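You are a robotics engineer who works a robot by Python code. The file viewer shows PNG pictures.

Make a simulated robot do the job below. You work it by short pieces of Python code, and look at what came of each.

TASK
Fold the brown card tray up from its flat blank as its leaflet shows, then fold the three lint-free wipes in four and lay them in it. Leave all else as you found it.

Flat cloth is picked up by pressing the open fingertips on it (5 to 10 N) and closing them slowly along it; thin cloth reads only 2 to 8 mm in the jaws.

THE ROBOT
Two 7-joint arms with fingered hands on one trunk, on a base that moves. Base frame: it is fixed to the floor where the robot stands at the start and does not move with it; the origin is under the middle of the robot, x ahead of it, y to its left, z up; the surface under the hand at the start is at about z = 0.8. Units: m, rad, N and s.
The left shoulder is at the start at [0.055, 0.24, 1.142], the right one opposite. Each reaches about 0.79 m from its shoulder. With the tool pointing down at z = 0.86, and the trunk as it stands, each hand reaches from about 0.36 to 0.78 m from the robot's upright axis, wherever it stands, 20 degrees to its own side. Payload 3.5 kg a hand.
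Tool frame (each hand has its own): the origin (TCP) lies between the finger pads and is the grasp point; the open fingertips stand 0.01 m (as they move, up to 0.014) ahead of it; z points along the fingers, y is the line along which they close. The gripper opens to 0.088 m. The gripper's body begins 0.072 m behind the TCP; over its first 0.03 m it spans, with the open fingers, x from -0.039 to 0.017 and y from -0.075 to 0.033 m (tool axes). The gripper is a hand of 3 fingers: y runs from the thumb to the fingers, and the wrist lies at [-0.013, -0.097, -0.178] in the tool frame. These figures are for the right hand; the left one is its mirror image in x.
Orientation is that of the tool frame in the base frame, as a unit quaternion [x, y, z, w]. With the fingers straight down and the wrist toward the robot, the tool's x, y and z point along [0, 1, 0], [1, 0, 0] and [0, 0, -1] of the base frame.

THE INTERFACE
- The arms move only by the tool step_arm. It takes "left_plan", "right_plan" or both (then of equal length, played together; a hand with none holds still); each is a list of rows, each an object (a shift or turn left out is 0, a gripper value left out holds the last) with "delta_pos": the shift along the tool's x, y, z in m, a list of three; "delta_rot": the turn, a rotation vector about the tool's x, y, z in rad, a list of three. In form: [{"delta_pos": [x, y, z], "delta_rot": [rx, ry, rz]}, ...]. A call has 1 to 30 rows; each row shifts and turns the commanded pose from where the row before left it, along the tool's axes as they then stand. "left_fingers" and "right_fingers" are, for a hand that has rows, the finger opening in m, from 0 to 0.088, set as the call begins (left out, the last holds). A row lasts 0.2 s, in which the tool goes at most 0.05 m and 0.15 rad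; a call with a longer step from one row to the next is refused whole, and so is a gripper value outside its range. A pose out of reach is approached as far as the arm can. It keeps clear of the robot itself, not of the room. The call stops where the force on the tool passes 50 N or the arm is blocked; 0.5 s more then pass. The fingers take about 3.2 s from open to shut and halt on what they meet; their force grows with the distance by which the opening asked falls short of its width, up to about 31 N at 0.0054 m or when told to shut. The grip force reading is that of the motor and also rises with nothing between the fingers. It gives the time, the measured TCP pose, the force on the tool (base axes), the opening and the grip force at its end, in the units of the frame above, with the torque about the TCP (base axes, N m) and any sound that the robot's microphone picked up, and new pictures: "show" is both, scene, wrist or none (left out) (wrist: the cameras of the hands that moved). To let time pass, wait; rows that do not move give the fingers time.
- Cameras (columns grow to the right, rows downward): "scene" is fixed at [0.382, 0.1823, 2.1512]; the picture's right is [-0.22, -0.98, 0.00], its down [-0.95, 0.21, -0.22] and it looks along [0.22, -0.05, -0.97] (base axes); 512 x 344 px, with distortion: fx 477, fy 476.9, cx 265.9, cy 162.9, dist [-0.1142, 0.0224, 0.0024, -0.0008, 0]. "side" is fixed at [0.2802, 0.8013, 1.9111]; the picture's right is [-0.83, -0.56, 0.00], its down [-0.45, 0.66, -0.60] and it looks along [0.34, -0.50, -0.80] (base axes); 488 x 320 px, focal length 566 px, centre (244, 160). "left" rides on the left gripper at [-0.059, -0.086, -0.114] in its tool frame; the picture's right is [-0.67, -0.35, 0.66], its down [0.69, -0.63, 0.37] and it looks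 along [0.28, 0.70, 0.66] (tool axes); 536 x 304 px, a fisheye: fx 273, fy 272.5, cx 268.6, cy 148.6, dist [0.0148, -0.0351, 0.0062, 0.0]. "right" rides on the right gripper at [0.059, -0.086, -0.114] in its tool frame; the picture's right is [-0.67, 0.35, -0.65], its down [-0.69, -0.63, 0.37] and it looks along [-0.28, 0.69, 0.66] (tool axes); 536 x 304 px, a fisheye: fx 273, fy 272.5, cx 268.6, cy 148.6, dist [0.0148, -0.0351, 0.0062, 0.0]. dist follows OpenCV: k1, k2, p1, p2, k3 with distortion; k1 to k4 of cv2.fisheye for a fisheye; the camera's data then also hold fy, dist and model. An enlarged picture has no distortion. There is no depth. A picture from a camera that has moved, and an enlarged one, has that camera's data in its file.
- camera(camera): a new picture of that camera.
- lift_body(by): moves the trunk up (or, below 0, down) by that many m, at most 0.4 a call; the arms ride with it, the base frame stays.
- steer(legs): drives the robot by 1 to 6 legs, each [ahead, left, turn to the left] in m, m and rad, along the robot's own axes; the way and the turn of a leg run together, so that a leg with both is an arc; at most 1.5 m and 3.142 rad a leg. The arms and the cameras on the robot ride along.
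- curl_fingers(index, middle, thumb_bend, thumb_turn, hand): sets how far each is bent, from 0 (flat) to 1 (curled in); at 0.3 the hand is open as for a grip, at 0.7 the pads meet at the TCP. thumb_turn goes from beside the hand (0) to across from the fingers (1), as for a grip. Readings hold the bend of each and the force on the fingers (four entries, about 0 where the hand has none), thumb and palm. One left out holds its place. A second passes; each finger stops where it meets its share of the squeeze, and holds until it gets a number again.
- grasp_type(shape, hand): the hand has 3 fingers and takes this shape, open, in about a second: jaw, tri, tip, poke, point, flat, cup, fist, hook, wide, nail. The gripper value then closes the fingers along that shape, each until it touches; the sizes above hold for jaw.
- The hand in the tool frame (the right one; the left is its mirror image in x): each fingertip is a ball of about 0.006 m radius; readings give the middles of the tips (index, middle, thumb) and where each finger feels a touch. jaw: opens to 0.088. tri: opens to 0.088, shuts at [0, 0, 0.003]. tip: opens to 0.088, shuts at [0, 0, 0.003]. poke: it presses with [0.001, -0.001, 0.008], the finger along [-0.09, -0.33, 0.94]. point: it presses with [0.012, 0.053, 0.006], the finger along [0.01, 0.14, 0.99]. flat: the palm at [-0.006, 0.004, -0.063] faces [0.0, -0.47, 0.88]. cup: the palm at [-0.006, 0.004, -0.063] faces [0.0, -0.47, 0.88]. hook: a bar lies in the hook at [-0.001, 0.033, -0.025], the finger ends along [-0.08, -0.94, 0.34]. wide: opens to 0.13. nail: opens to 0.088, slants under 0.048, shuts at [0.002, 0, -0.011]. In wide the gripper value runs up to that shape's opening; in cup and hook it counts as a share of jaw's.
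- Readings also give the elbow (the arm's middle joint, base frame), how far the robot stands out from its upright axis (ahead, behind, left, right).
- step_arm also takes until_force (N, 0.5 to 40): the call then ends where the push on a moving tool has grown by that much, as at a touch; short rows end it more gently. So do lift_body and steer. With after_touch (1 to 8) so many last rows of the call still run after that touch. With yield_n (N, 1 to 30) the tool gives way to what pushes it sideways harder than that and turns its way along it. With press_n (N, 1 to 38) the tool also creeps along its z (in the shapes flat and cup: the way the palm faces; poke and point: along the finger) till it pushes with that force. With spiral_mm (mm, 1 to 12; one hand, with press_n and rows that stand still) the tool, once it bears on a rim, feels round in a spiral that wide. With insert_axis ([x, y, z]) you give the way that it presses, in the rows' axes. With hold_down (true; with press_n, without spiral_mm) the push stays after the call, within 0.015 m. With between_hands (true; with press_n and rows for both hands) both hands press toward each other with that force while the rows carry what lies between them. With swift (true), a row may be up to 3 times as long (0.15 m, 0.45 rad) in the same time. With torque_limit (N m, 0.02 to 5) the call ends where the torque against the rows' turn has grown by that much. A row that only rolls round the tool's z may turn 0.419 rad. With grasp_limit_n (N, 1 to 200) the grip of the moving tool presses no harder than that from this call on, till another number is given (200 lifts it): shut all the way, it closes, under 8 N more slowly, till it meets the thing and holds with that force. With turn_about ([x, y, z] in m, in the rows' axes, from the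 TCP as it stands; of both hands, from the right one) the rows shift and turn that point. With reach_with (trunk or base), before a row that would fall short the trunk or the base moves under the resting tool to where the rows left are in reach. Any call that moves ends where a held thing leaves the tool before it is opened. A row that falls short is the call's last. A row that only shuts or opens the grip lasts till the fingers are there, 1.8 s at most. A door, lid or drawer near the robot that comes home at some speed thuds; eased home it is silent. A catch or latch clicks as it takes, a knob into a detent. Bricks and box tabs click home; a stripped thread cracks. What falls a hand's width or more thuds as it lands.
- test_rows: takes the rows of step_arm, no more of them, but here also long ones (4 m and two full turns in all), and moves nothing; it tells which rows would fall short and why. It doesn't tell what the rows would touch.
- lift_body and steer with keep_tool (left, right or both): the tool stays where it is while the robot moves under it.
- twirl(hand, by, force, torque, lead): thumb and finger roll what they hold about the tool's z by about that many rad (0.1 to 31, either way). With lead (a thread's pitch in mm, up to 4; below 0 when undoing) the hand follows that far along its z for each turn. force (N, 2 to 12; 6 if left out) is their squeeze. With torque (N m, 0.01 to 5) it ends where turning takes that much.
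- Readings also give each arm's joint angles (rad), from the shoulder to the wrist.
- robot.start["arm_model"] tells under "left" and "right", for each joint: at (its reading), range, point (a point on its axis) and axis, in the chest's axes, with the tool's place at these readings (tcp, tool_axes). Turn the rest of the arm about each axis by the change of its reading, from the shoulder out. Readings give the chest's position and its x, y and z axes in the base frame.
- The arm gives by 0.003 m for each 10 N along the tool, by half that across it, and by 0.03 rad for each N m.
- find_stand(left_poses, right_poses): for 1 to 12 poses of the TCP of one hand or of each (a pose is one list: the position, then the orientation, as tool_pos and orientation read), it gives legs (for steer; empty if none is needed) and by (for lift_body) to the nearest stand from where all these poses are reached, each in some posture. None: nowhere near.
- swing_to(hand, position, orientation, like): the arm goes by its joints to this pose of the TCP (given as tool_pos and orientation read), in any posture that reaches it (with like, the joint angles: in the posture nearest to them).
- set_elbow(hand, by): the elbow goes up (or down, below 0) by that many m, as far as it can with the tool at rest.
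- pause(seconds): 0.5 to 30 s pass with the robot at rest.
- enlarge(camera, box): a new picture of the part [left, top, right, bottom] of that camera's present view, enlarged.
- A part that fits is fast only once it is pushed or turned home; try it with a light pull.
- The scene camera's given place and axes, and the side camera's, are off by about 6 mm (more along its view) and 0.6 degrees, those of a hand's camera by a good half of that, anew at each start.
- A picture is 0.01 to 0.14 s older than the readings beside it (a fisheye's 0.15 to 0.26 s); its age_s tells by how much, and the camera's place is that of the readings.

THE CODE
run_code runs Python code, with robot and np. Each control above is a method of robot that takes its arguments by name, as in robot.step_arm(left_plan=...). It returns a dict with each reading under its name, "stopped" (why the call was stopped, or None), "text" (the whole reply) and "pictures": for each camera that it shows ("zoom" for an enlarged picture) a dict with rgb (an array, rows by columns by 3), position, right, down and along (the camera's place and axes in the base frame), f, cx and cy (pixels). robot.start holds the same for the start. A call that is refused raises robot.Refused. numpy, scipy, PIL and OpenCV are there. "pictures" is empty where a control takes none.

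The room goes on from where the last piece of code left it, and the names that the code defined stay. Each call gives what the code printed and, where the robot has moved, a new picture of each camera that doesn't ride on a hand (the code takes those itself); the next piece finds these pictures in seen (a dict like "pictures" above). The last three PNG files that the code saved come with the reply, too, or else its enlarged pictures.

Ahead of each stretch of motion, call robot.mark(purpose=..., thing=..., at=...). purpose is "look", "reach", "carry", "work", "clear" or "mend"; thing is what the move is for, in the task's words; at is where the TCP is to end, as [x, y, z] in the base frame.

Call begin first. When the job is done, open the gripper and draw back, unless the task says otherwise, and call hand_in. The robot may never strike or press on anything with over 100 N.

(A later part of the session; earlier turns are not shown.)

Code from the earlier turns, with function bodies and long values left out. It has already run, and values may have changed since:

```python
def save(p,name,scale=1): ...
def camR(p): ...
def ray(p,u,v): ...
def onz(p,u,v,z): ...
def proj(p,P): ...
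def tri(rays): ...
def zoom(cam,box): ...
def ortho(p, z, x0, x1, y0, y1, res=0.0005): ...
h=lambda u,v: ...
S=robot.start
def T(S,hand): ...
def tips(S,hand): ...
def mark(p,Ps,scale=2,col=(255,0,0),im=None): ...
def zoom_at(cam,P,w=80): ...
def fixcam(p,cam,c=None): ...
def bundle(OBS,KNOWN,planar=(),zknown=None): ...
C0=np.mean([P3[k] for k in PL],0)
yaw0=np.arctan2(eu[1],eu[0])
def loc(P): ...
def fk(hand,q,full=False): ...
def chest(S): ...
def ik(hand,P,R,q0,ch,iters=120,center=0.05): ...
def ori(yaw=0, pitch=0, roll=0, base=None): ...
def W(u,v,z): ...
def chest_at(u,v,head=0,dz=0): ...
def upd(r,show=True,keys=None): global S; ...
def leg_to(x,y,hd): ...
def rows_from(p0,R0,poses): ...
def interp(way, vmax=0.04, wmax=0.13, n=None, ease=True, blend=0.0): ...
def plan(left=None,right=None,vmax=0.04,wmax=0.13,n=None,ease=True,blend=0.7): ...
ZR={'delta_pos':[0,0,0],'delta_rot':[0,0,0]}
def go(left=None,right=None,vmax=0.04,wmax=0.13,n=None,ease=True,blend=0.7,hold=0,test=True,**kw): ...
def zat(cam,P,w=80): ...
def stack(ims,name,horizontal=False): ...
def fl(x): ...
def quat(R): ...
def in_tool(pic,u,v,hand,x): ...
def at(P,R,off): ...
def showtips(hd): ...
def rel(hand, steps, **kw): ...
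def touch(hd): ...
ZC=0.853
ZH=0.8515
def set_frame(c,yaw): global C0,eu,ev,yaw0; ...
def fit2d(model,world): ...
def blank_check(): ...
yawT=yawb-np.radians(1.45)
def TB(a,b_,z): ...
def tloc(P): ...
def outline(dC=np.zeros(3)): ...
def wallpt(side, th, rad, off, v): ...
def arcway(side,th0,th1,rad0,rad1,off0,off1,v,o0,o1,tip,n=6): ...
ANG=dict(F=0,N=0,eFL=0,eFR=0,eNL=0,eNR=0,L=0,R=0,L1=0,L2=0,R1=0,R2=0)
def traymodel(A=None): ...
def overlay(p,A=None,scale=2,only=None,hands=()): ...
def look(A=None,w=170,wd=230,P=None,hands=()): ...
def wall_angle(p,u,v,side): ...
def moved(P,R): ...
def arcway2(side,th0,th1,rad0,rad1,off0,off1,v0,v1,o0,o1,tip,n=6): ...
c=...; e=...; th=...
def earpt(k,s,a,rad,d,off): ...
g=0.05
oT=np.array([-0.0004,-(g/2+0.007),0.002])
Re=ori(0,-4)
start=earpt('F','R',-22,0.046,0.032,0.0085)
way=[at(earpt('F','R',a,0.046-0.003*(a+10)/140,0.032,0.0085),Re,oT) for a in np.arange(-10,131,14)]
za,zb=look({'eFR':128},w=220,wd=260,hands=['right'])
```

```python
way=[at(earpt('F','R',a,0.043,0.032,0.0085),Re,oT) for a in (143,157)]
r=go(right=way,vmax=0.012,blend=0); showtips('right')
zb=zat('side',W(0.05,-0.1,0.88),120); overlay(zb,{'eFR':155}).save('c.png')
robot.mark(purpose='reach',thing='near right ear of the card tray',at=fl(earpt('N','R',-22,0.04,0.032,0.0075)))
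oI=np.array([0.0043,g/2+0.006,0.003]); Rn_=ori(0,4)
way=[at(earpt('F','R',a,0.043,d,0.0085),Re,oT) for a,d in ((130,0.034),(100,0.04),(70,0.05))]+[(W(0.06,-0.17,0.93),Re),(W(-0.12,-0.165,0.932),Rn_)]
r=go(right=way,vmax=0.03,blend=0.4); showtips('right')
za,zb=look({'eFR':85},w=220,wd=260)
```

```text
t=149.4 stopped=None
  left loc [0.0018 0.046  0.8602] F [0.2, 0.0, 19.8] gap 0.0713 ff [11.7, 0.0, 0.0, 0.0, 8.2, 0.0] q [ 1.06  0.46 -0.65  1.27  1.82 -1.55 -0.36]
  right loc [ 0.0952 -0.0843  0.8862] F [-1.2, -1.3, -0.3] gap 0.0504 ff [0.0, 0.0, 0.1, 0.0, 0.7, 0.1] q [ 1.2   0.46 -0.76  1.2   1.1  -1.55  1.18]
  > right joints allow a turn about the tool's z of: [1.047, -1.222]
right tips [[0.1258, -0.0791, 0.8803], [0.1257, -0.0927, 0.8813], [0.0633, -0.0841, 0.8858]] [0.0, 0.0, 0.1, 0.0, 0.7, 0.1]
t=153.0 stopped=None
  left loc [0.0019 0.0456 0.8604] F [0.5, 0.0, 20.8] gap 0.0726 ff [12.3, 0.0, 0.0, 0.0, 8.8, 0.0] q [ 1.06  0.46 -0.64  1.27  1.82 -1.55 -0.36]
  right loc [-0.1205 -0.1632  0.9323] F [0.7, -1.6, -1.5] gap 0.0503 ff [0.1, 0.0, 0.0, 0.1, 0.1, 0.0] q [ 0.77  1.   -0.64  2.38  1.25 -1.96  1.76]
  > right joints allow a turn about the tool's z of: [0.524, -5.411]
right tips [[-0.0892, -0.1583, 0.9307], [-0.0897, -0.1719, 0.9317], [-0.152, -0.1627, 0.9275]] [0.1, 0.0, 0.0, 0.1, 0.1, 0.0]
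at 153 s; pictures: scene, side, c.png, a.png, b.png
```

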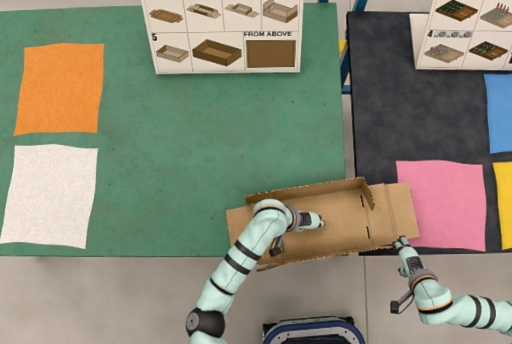

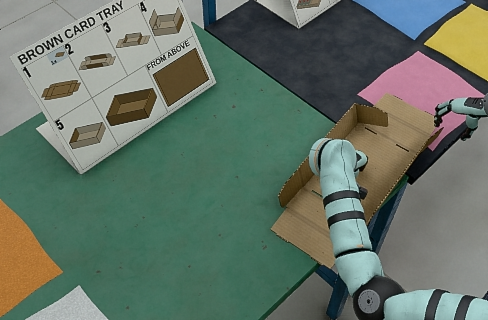

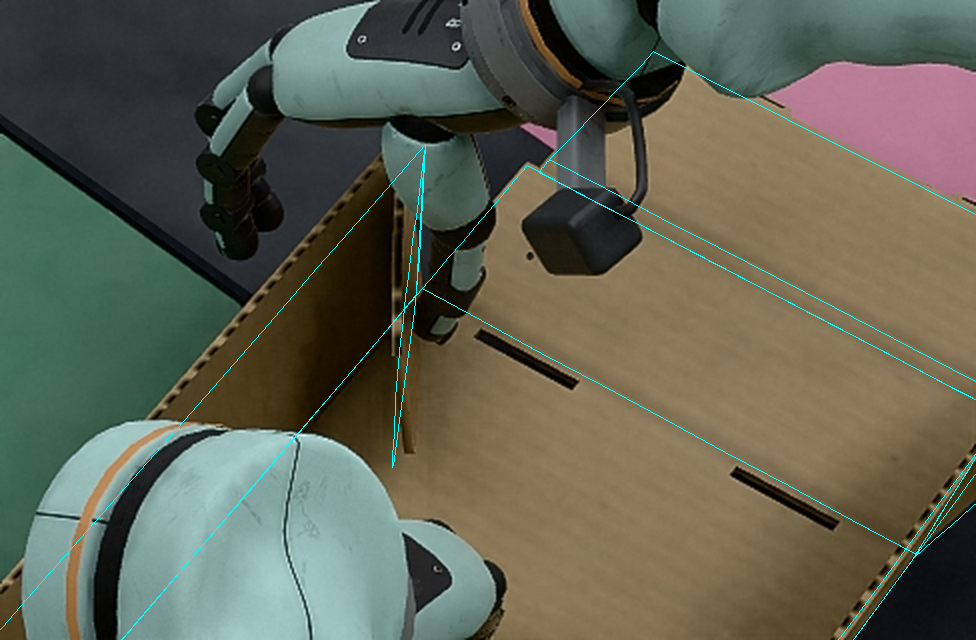

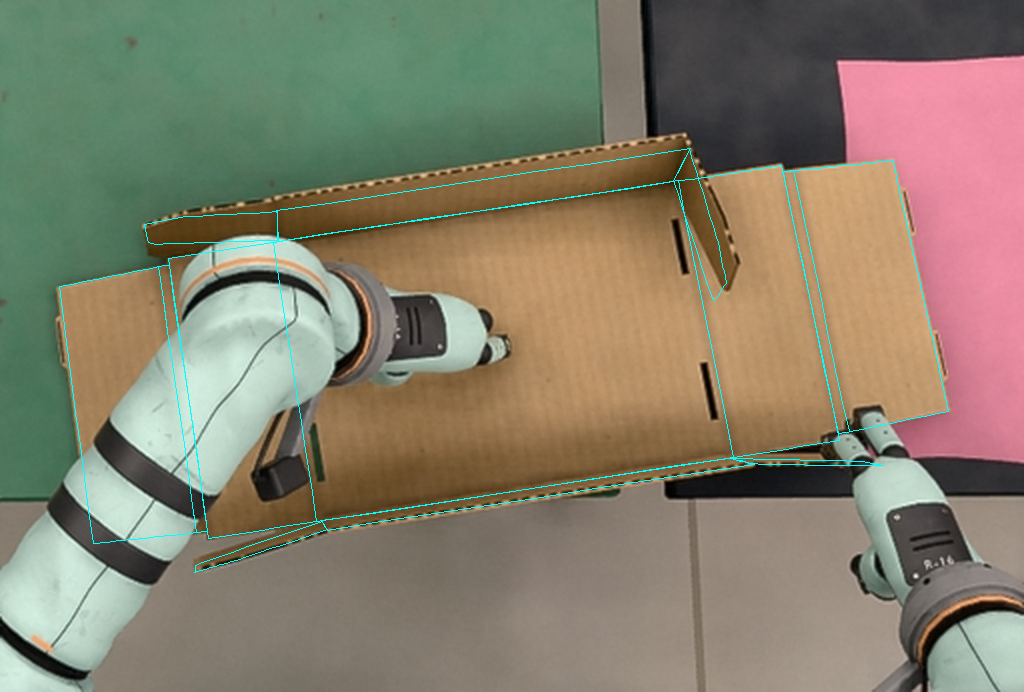

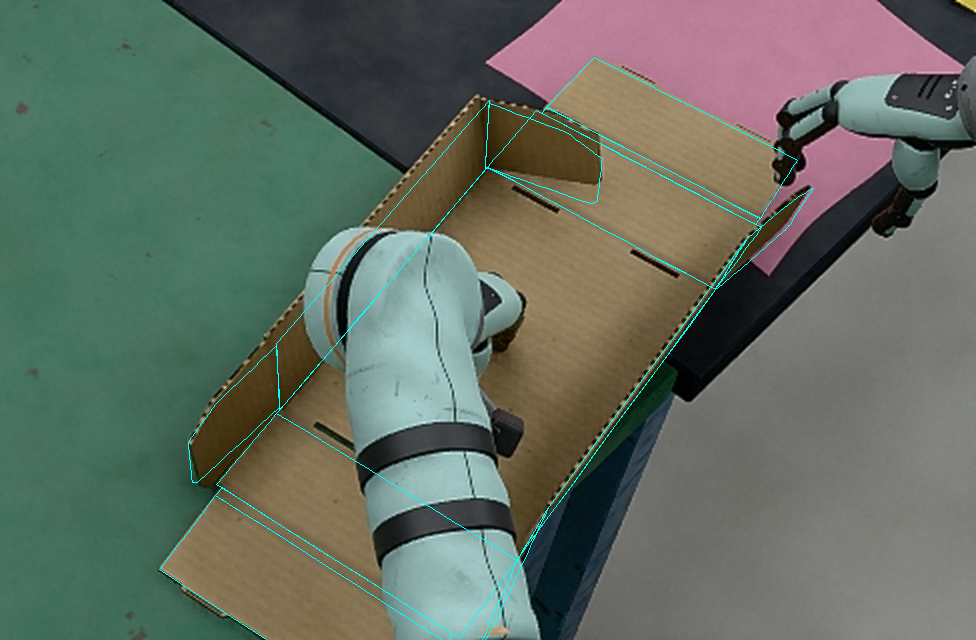

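```python
print('F',wall_angle(za,400,180,1),wall_angle(za,650,139,1))
ANG.update(F=74,eFR=78)
start=earpt('N','R',-24,0.04,0.032,0.0075)
r=go(right=[at(start+[0,0,0.035],Rn_,oI),at(start,Rn_,oI)],vmax=0.02); showtips('right')
robot.mark(purpose='work',thing='fold in the near right ear',at=fl(earpt('N','R',165,0.04,0.032,0.0075)))
way=[at(earpt('N','R',a,0.04,0.032,0.0075),Rn_,oI) for a in np.arange(-10,117,14)]
r=go(right=way,vmax=0.014,blend=0); showtips('right')
ANG['N']=88; Pf=wallpt(-1,88,0.034,-0.004,-0.088)
r=go(right=[(Pf,ori(0,2))],n=4,hold=3,right_fingers=0.012,grasp_limit_n=5); showtips('right'); print(touch('right'))
za,zb=look({'eNR':165},w=220,wd=260,hands=['right'])
overlay(fixcam(robot.camera(camera='right')['pictures']['right'],'right'),{'eNR':165}).save('c.png')
```

```text
F [[0.0001, 75.0]] [[0.0001, 73.25]]
t=156.8 stopped=None
  left loc [0.0017 0.0458 0.8602] F [0.1, 0.4, 20.2] gap 0.0716 ff [12.4, 0.0, 0.0, 0.0, 8.1, 0.0] q [ 1.06  0.46 -0.64  1.27  1.82 -1.55 -0.37]
  right loc [-0.1401 -0.1582  0.8819] F [-0.5, -0.7, 0.9] gap 0.0502 ff [0.0, 0.7, 0.0, 0.0, 0.0, 0.0] q [ 0.64  0.97 -0.72  2.4   1.03 -1.87  1.74]
  > right joints allow a turn about the tool's z of: [0.524, -5.411]
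right tips [[-0.1089, -0.1533, 0.8803], [-0.1093, -0.1668, 0.8813], [-0.1717, -0.1577, 0.8771]] [0.0, 0.7, 0.0, 0.0, 0.0, 0.0]
t=159.2 stopped=None
  left loc [0.0019 0.0458 0.8602] F [0.4, 0.2, 20.2] gap 0.0713 ff [12.0, 0.0, 0.1, 0.1, 8.5, 0.1] q [ 1.06  0.46 -0.64  1.27  1.82 -1.55 -0.36]
  right loc [-0.0784 -0.1141  0.8888] F [-0.9, -3.2, -0.5] gap 0.0502 ff [0.9, 0.1, 0.1, 0.1, 0.0, 0.1] q [ 0.82  0.78 -0.77  2.16  1.06 -1.9   1.7 ]
  > right joints allow a turn about the tool's z of: [0.524, -5.411]
right tips [[-0.0463, -0.1088, 0.8883], [-0.0475, -0.1227, 0.888], [-0.1099, -0.1138, 0.8841]] [0.9, 0.1, 0.1, 0.1, 0.0, 0.1]
t=161.0 stopped=None
  left loc [0.0018 0.0455 0.8604] F [0.2, 0.1, 20.8] gap 0.0718 ff [12.2, 0.0, 0.0, 0.1, 8.6, 0.0] q [ 1.06  0.46 -0.65  1.27  1.82 -1.55 -0.36]
  right loc [-0.0807 -0.0875  0.8848] F [-1.3, -2.8, -1.5] gap 0.0248 ff [0.0, 1.0, 0.0, 0.1, 1.4, 0.1] q [ 0.86  0.7  -0.8   2.12  1.09 -1.98  1.76]
  > right joints allow a turn about the tool's z of: [0.524, -5.411]
right tips [[-0.0537, -0.0818, 0.8831], [-0.0668, -0.0974, 0.8821], [-0.095, -0.0874, 0.882]] [0.0, 1.0, 0.0, 0.1, 1.4, 0.1]
[None, [-0.0714, -0.0948, 0.8815], [-0.0896, -0.0876, 0.8839]]
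at 162 s; pictures: scene, side, a.png, b.png, c.png
```

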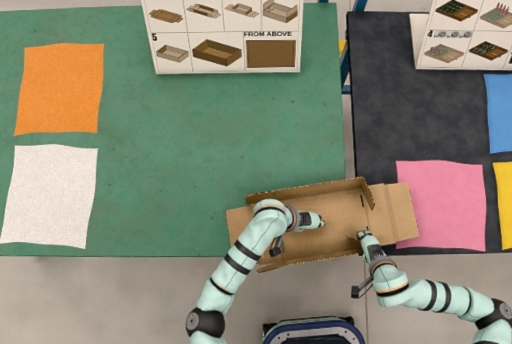

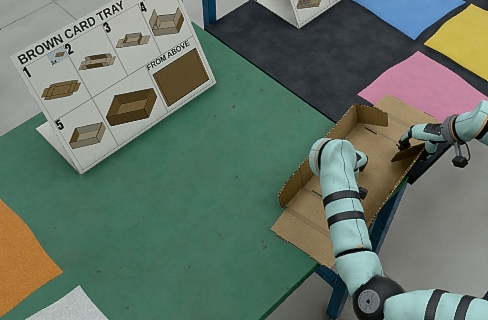

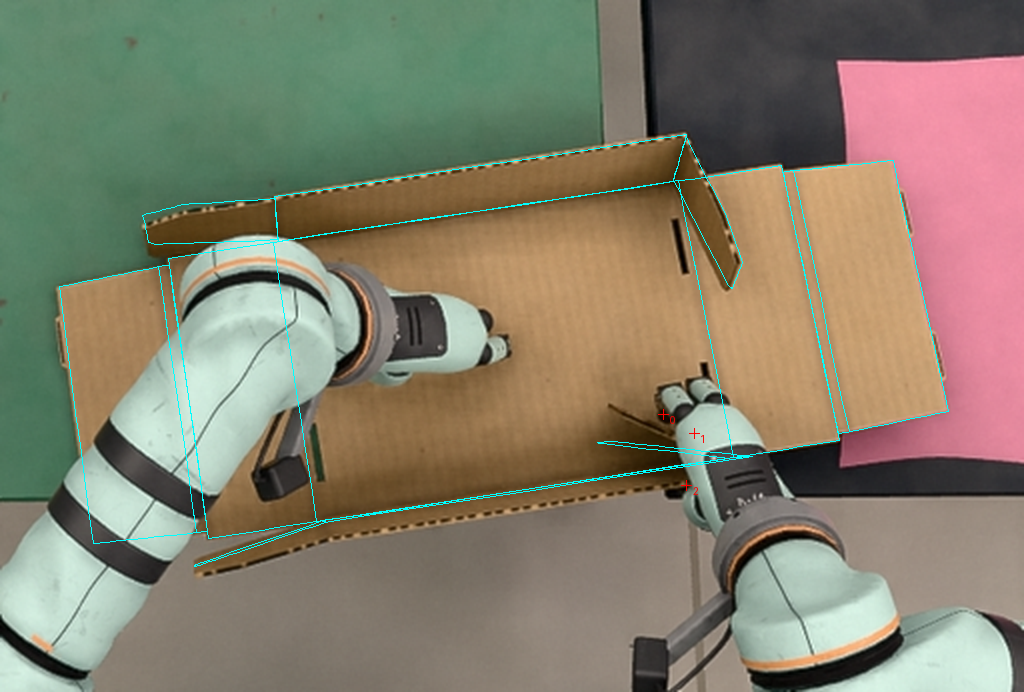

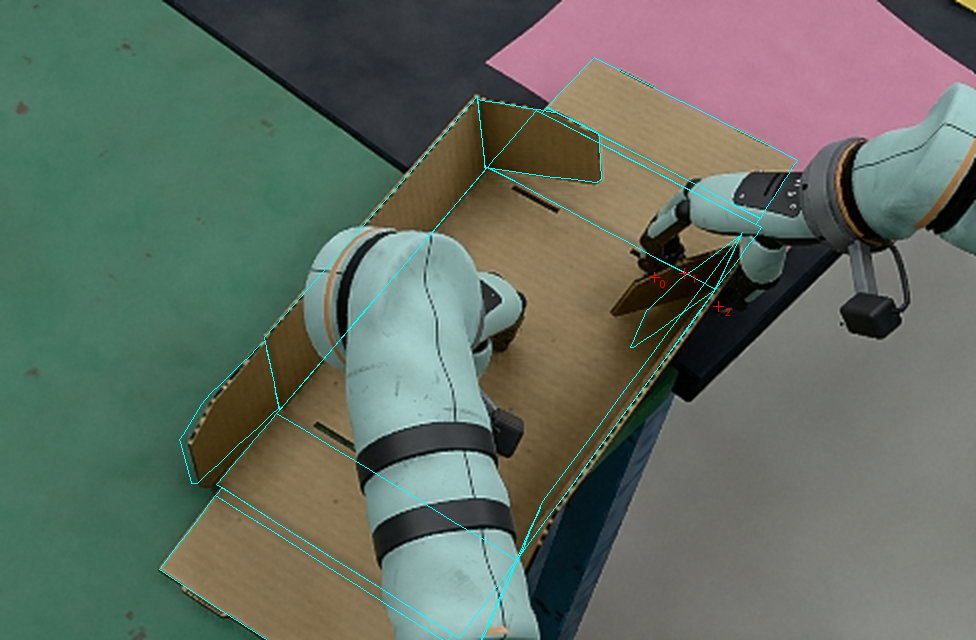

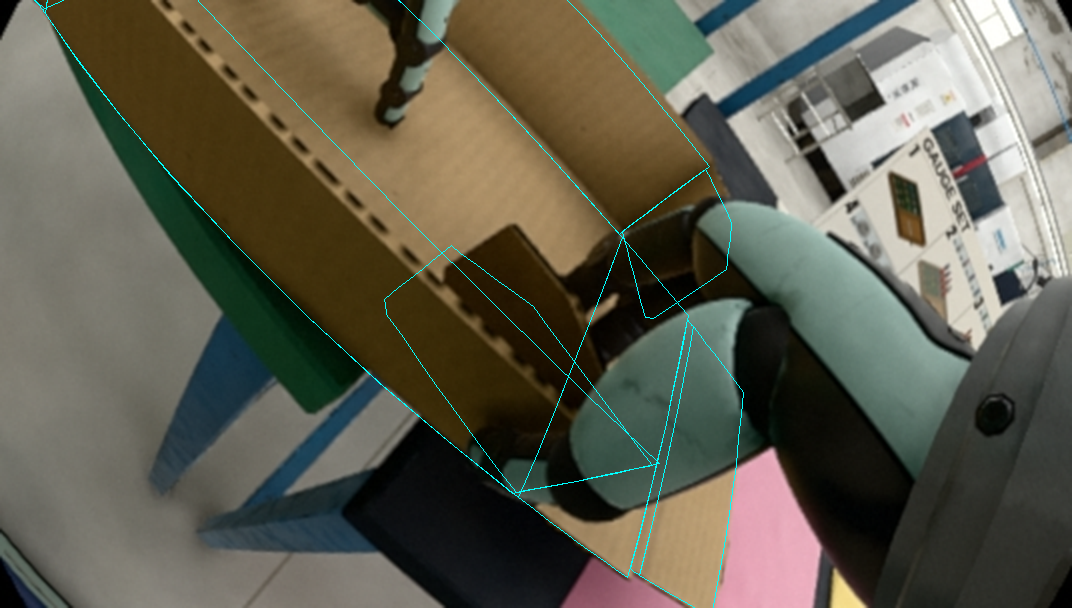

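```python
r=upd(robot.step_arm(right_plan=[ZR]*5,right_fingers=0.010,grasp_limit_n=9)); showtips('right'); print(touch('right'),S['right_finger_force'])
za,zb=look({'eNR':165,'N':86},w=220,wd=260,hands=['right'])
```

```text
t=165.3 stopped=None
  left loc [0.0018 0.046  0.8603] F [0.1, 0.7, 20.2] gap 0.073 ff [12.6, 0.0, 0.1, 0.0, 7.8, 0.1] q [ 1.06  0.46 -0.64  1.27  1.82 -1.55 -0.36]
  right loc [-0.0807 -0.0874  0.8847] F [-1.4, -2.8, -1.7] gap 0.024 ff [0.0, 1.0, 0.1, 0.1, 1.9, 0.1] q [ 0.86  0.7  -0.8   2.12  1.09 -1.98  1.76]
  > right joints allow a turn about the tool's z of: [0.524, -5.411]
right tips [[-0.0543, -0.0822, 0.8827], [-0.068, -0.0965, 0.882], [-0.0927, -0.0878, 0.8822]] [0.0, 1.0, 0.1, 0.1, 1.9, 0.1]
[None, [-0.0719, -0.0942, 0.8818], [-0.0884, -0.0873, 0.8828]] 4.5
at 166 s; pictures: scene, side, a.png, b.png
```

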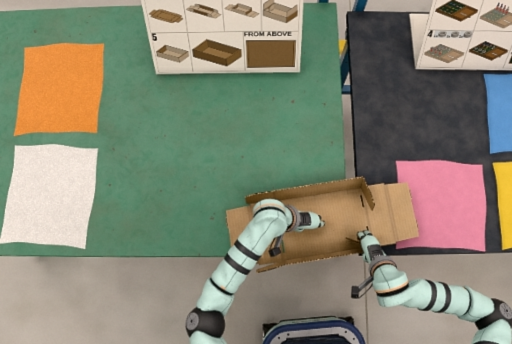

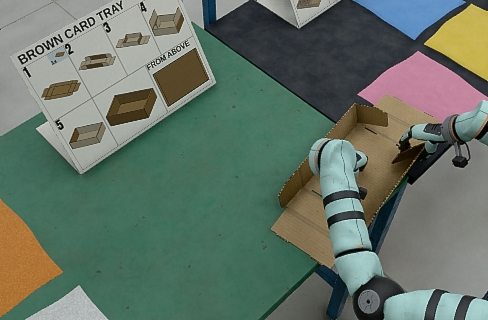

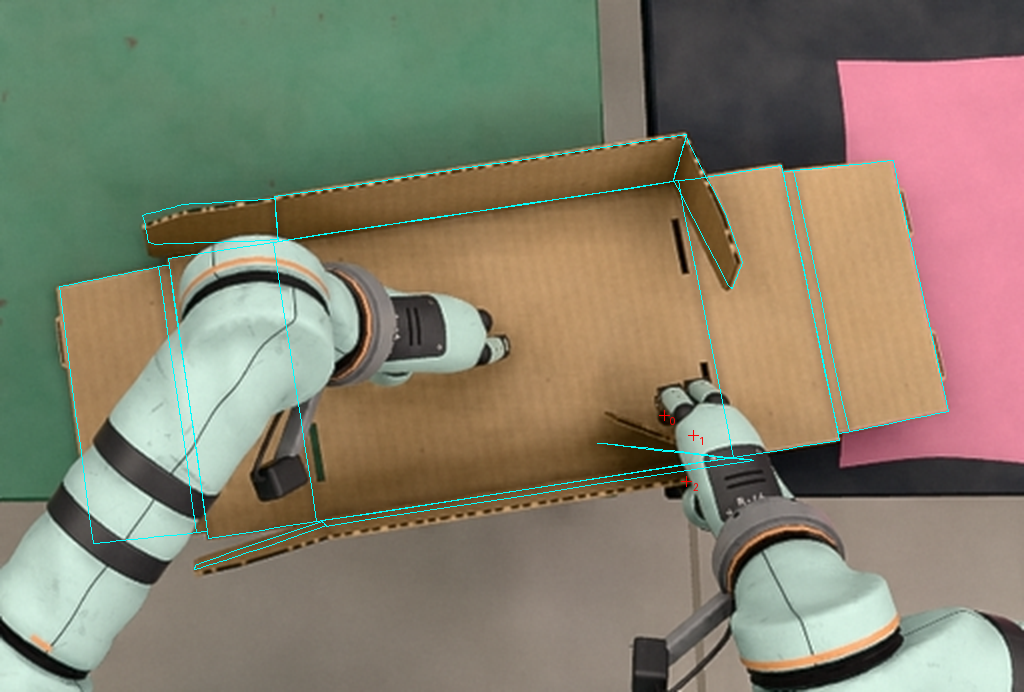

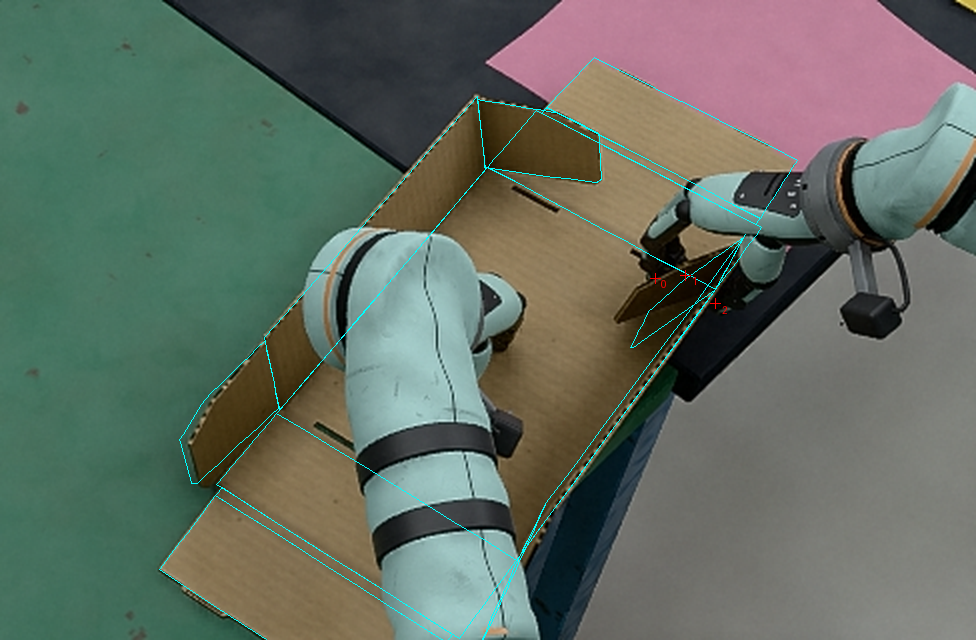

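```python
r=rel('right',[(0.002,0,0),(0.003,0,0),(0.002,0,0),(0,0,0),(0,0,0)],right_fingers=0.0,grasp_limit_n=12); showtips('right'); print(touch('right'),S['right_finger_force'])
za,zb=look({'eNR':160,'N':90},w=220,wd=260,hands=['right'])
```

```text
t=169.0 stopped=None
  left loc [0.0019 0.0459 0.8603] F [2.0, 0.2, 19.8] gap 0.0722 ff [11.9, 0.0, 0.1, 0.1, 8.1, 0.1] q [ 1.06  0.46 -0.64  1.27  1.81 -1.55 -0.36]
  right loc [-0.0748 -0.0872  0.8852] F [-5.6, -1.6, -0.9] gap 0.0145 ff [0.5, 3.2, 0.0, 0.0, 9.6, 0.0] q [ 0.87  0.69 -0.8   2.09  1.09 -1.96  1.74]
  > right joints allow a turn about the tool's z of: [0.524, -5.411]
right tips [[-0.0591, -0.0826, 0.884], [-0.0653, -0.0955, 0.8826], [-0.0835, -0.087, 0.8833]] [0.5, 3.2, 0.0, 0.0, 9.6, 0.0]
[[-0.0634, -0.0795, 0.8838], [-0.0685, -0.0953, 0.8821], [-0.0793, -0.0865, 0.8829]] 11.7
at 169 s; pictures: scene, side, a.png, b.png
```

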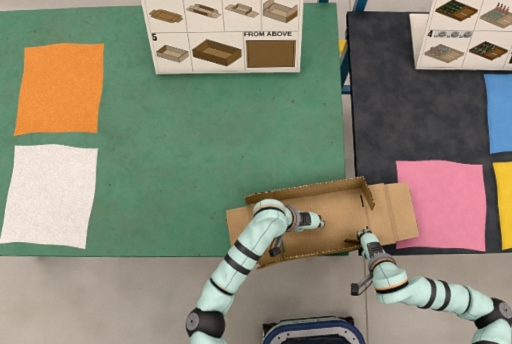

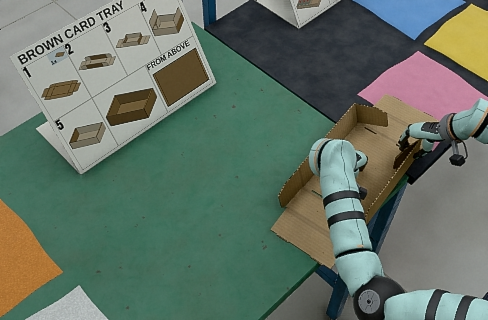

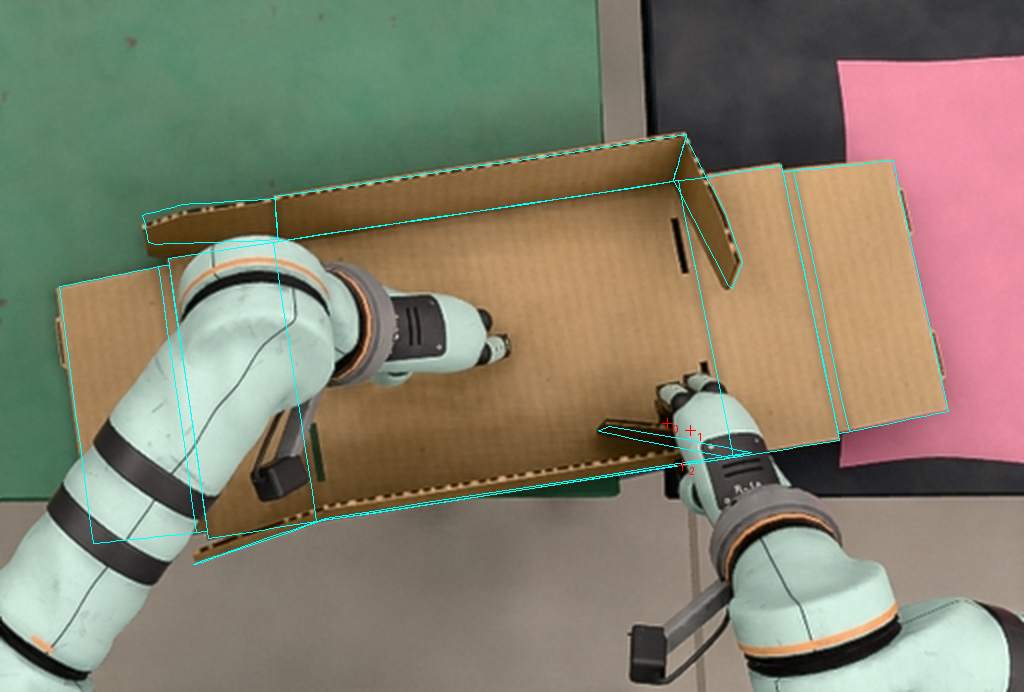

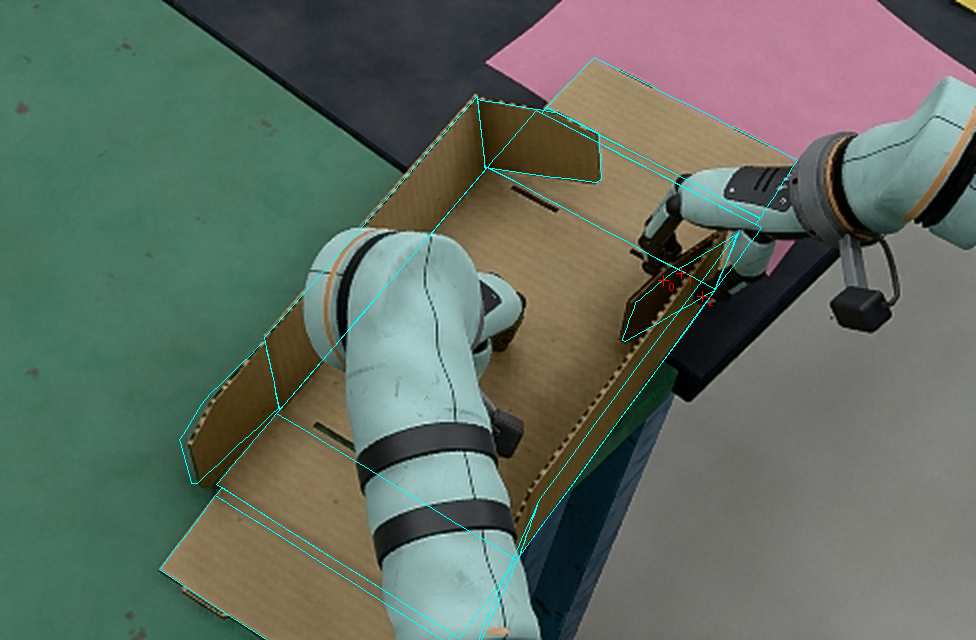

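```python
robot.mark(purpose='clear',thing='near right ear',at=fl(W(-0.055,-0.125,0.93)))
r=go(right=[(W(-0.068,-0.10,0.886),ori(0,2)),(W(-0.06,-0.122,0.888),ori(0,2)),(W(-0.06,-0.14,0.90),ori(0,2)),(W(-0.06,-0.14,0.932),ori(10,0))],vmax=0.012,blend=0.3,right_fingers=0.05,grasp_limit_n=200); showtips('right')
za,zb=look({'eNR':82,'N':84},w=220,wd=260)
```

```text
t=171.7 stopped=None
  left loc [0.0027 0.0461 0.8601] F [3.1, 0.3, 20.6] gap 0.0712 ff [11.7, 0.0, 0.1, 0.0, 9.1, 0.1] q [ 1.06  0.46 -0.64  1.27  1.81 -1.55 -0.36]
  right loc [-0.0585 -0.1396  0.9323] F [-0.6, -0.9, -1.7] gap 0.0502 ff [0.0, 0.0, 0.1, 0.1, 0.0, 0.0] q [ 0.91  0.89 -0.65  2.08  1.32 -1.78  1.4 ]
  > right joints allow a turn about the tool's z of: [0.873, -2.443]
right tips [[-0.0286, -0.1296, 0.9281], [-0.0257, -0.1425, 0.9295], [-0.09, -0.1454, 0.9309]] [0.0, 0.0, 0.1, 0.1, 0.0, 0.0]
at 172 s; pictures: scene, side, a.png, b.png
```

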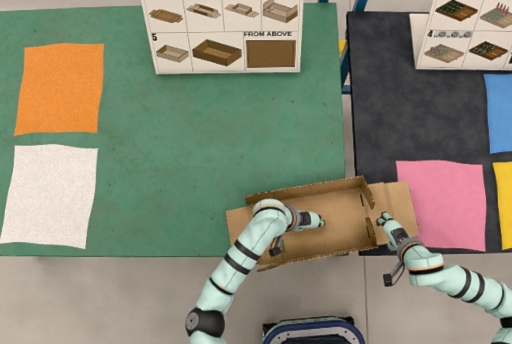

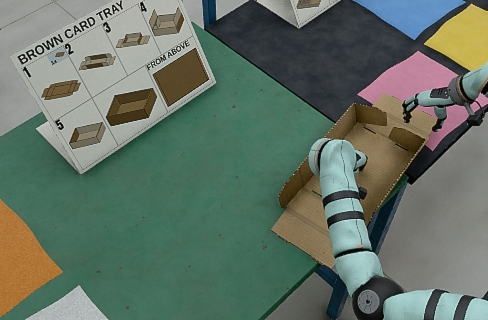

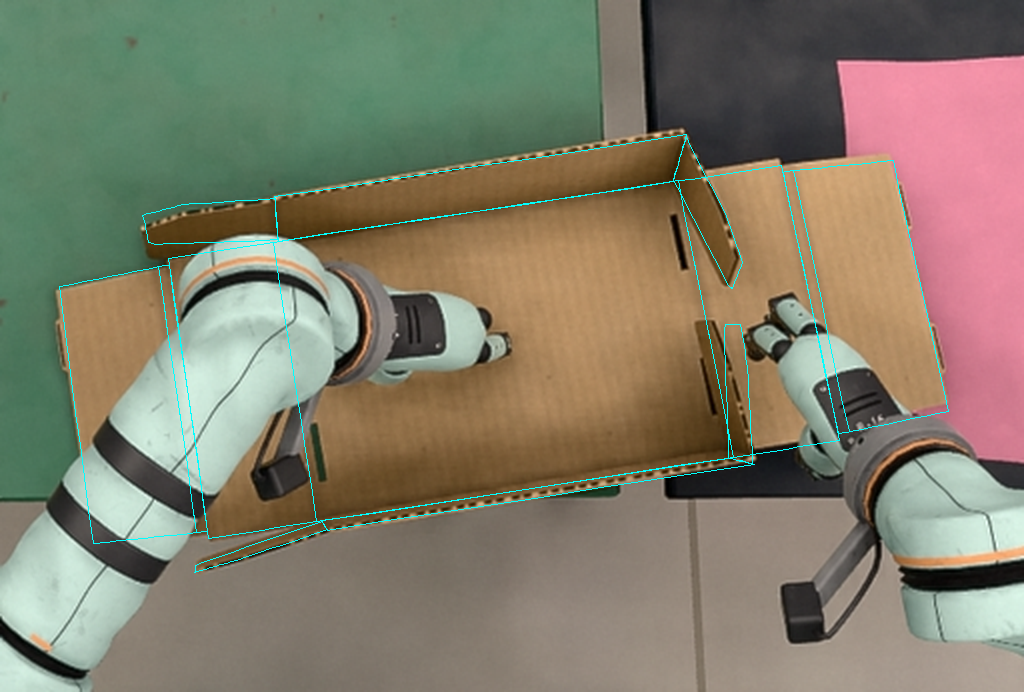

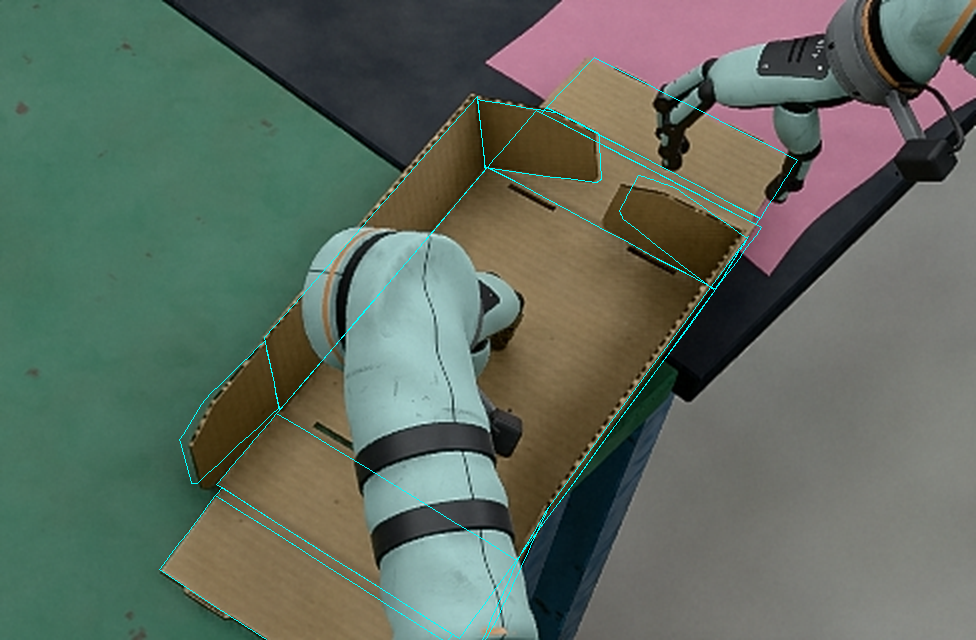

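```python
c,th,e=fit2d([(0.0433,-0.117),(-0.0433,-0.117),(0.0757,0.2545),(-0.0433,0.117),(0.0757,-0.2545),(0.083,-0.187)],
 [onz(za,*h(u,v),ZC) for u,v in [(680,242),(709,386),(57,287),(318,452),(890,154),(779,159)]])
print(loc([*c,0]),np.degrees(th-yaw0),e); set_frame(c,th)
ANG.update(N=85,F=75,eNR=92,eFR=78)
robot.mark(purpose='reach',thing='far left ear of the card tray; right hand to the floor',at=fl(earpt('F','L',-22,0.046,0.032,0.0085)))
r=go(left=[(W(0.002,0.046,0.90),ori(-90,0)),(W(0.01,0.07,0.94),ori(-80,0)),(W(0.14,0.16,0.935),ori(0,-4))],
     right=[(W(-0.04,-0.11,0.94),ori(40,0)),(W(0,-0.045,0.93),ori(75,0)),(W(0,-0.04,0.87),ori(75,0))],right_fingers=0.014,blend=1.0)
showtips('right')
r=upd(robot.grasp_type(shape='jaw',hand='left'),False)
robot.mark(purpose='work',thing='hold down the floor of the card tray',at=fl(W(0,-0.04,0.862)))
r=upd(robot.step_arm(right_plan=[{'delta_pos':[0,0,0.003]}]+[ZR]*4,press_n=14,hold_down=True)); showtips('right')
za,zb=look(w=220,wd=260)
```

```text
[0.0017 0.0002 0.    ] 0.5716300746181994 0.0010608587214934462
t=176.0 stopped=None
  left loc [0.1407 0.1605 0.9277] F [-0.5, 0.5, -0.6] gap 0.0784 ff [0.0, 0.0, 0.0, 0.1, 0.1, 0.0] q [ 1.27  0.59 -0.75  1.16  1.2  -1.61  1.23]
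  right loc [ 0.0011 -0.0396  0.8694] F [0.1, -0.8, -0.2] gap 0.0142 ff [0.1, 0.0, 0.0, 0.0, 0.1, 0.0] q [ 1.06  0.52 -0.66  1.34  1.77 -1.51 -0.22]
  > left joints allow a turn about the tool's z of: [1.047, -1.047]
  > right joints allow a turn about the tool's z of: [2.618, -1.047]
right tips [[-0.0005, -0.0258, 0.8667], [0.0128, -0.029, 0.866], [-0.003, -0.0535, 0.8671]] [0.1, 0.0, 0.0, 0.0, 0.1, 0.0]
t=178.2 stopped=None
  left loc [0.1398 0.1606 0.9276] F [-0.1, -0.1, -0.7] gap 0.0815 ff [0.1, 0.1, 0.0, 0.0, 0.0, 0.0] q [ 1.28  0.58 -0.75  1.15  1.19 -1.61  1.22]
  right loc [ 0.0008 -0.0396  0.8625] F [-0.9, -2.4, 14.3] gap 0.0152 ff [4.5, 0.4, 0.0, 0.0, 10.3, 0.0] q [ 1.05  0.51 -0.66  1.32  1.76 -1.5  -0.25]
  > right joints allow a turn about the tool's z of: [2.793, -0.873]
right tips [[-0.0008, -0.0258, 0.8598], [0.0125, -0.029, 0.8592], [-0.0033, -0.0535, 0.8601]] [4.5, 0.4, 0.0, 0.0, 10.3, 0.0]
at 178 s; pictures: scene, side, a.png, b.png
```

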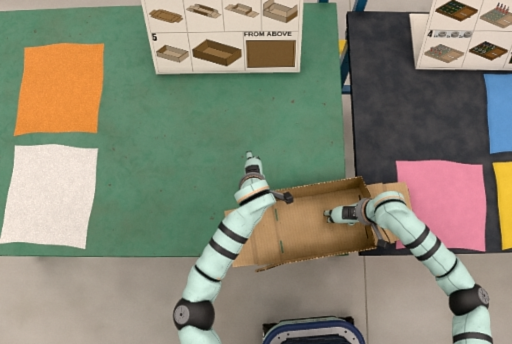

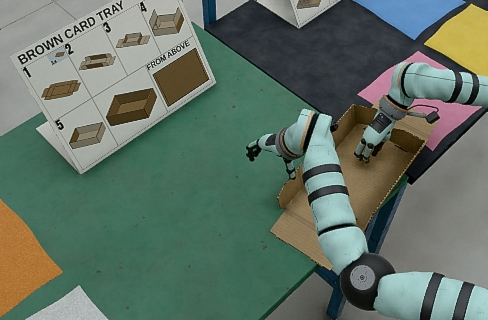

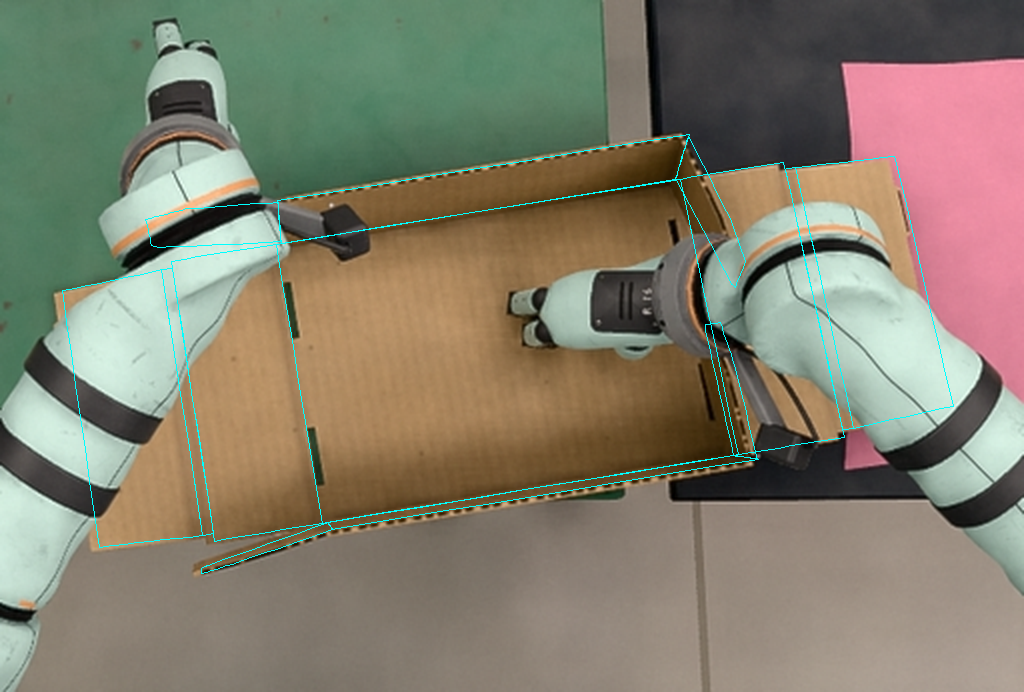

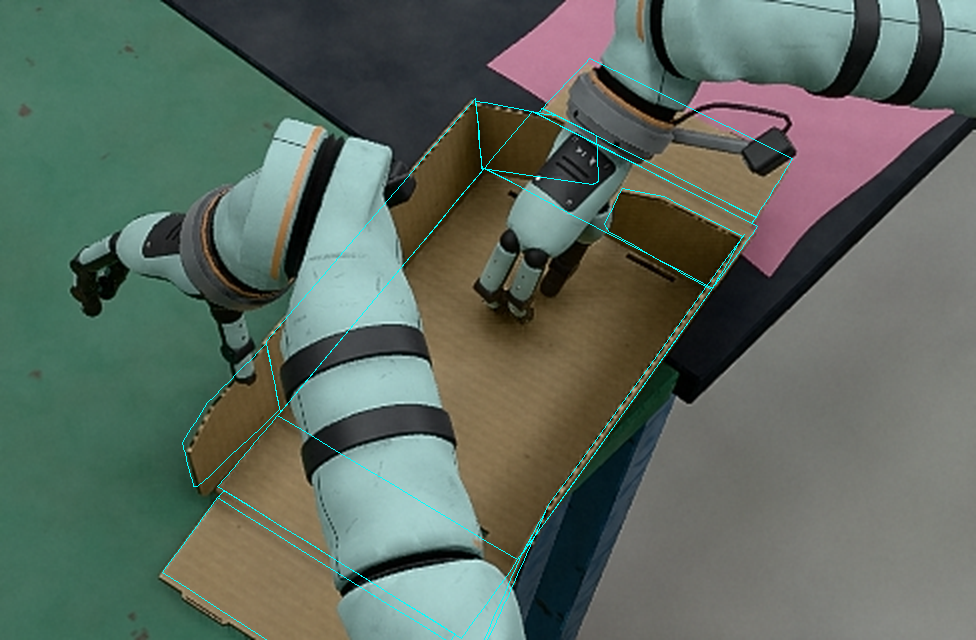

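```python
c,th,e=fit2d([(-0.0433,-0.117),(0.0757,0.2545),(-0.0433,0.117),(0.0433,0.117),(-0.0757,0.2545),(0.0757,-0.2545),(-0.0757,-0.2545)],
 [onz(za,*h(u,v),ZC) for u,v in [(706,391),(54,294),(317,456),(291,309),(92,551),(890,160),(947,410)]])
print(loc([*c,0]),np.degrees(th-yaw0),e); set_frame(c,th)
g=0.05; oTl=np.array([0.0,-(g/2+0.007),0.002]); Re=ori(0,-4)
start=earpt('F','L',-20,0.046,0.032,0.0085)
r=go(left=[at(start+[0,0,0.05],Re,oTl)],n=2,hold=4,left_fingers=g)
r=go(left=[at(start,Re,oTl)],vmax=0.02); showtips('left')
robot.mark(purpose='work',thing='fold in the far left ear',at=fl(earpt('F','L',157,0.043,0.032,0.0085)))
way=[]
for a in list(np.arange(-10,150,14))+[158]:
    ANG['F']=float(np.interp(a,[0,60,110,158],[76,80,77,70])); way.append(at(earpt('F','L',a,0.046-0.003*(a+10)/168,0.032,0.0085),Re,oTl))
r=go(left=way,vmax=0.014,blend=0); showtips('left'); print(touch('left'))
za,zb=look({'eFL':157},w=220,wd=260,hands=['left'])
zc_=fixcam(robot.camera(camera='right')['pictures']['right'],'right'); overlay(zc_,{'eFL':157}).save('c.png')
```

```text
[-0.0012  0.0043  0.    ] -0.029174709158852296 0.0010350453064473242
t=183.0 stopped=None
  left loc [0.1473 0.1611 0.925 ] F [-1.1, 0.8, -0.9] gap 0.0502 ff [0.1, 0.0, 0.0, 0.0, 0.0, 0.0] q [ 1.28  0.58 -0.75  1.11  1.19 -1.57  1.18]
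  right loc [ 0.0025 -0.043   0.8635] F [0.0, -1.6, 14.2] gap 0.0143 ff [4.7, 0.0, 0.0, 0.0, 11.1, 0.1] q [ 1.04  0.51 -0.66  1.33  1.76 -1.49 -0.25]
  > left joints allow a turn about the tool's z of: [1.047, -0.873]
t=184.3 stopped=None
  left loc [0.1456 0.1598 0.8767] F [-0.8, 0.2, 0.9] gap 0.0502 ff [0.0, 0.1, 0.0, 0.0, 0.0, 0.0] q [ 1.22  0.55 -0.77  1.06  1.11 -1.45  1.15]
  right loc [ 0.0019 -0.0449  0.8624] F [-1.3, -3.8, 14.2] gap 0.0144 ff [2.7, 0.0, 0.0, 0.0, 12.7, 0.0] q [ 1.05  0.51 -0.66  1.32  1.76 -1.5  -0.25]
  > left joints allow a turn about the tool's z of: [1.047, -0.873]
left tips [[0.1765, 0.1553, 0.8713], [0.1762, 0.1683, 0.8714], [0.1141, 0.1599, 0.8765]] [0.0, 0.1, 0.0, 0.0, 0.0, 0.0]
t=187.2 stopped=None
  left loc [0.1032 0.0835 0.8898] F [-2.3, 0.5, 0.3] gap 0.0509 ff [0.1, 0.1, 0.0, 0.0, 0.7, 0.0] q [ 1.23  0.45 -0.81  1.22  1.1  -1.66  1.41]
  right loc [ 0.0026 -0.0447  0.8628] F [0.5, -4.1, 13.8] gap 0.0136 ff [2.6, 0.1, 0.1, 0.0, 12.8, 0.1] q [ 1.05  0.51 -0.66  1.32  1.76 -1.5  -0.25]
  > left joints allow a turn about the tool's z of: [1.396, -1.047]
left tips [[0.1341, 0.0789, 0.8843], [0.1338, 0.0919, 0.8846], [0.0708, 0.0828, 0.8899]] [0.1, 0.1, 0.0, 0.0, 0.7, 0.0]
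[None, None, [0.0755, 0.0802, 0.8874]]
at 187 s; pictures: scene, side, a.png, b.png, c.png
```

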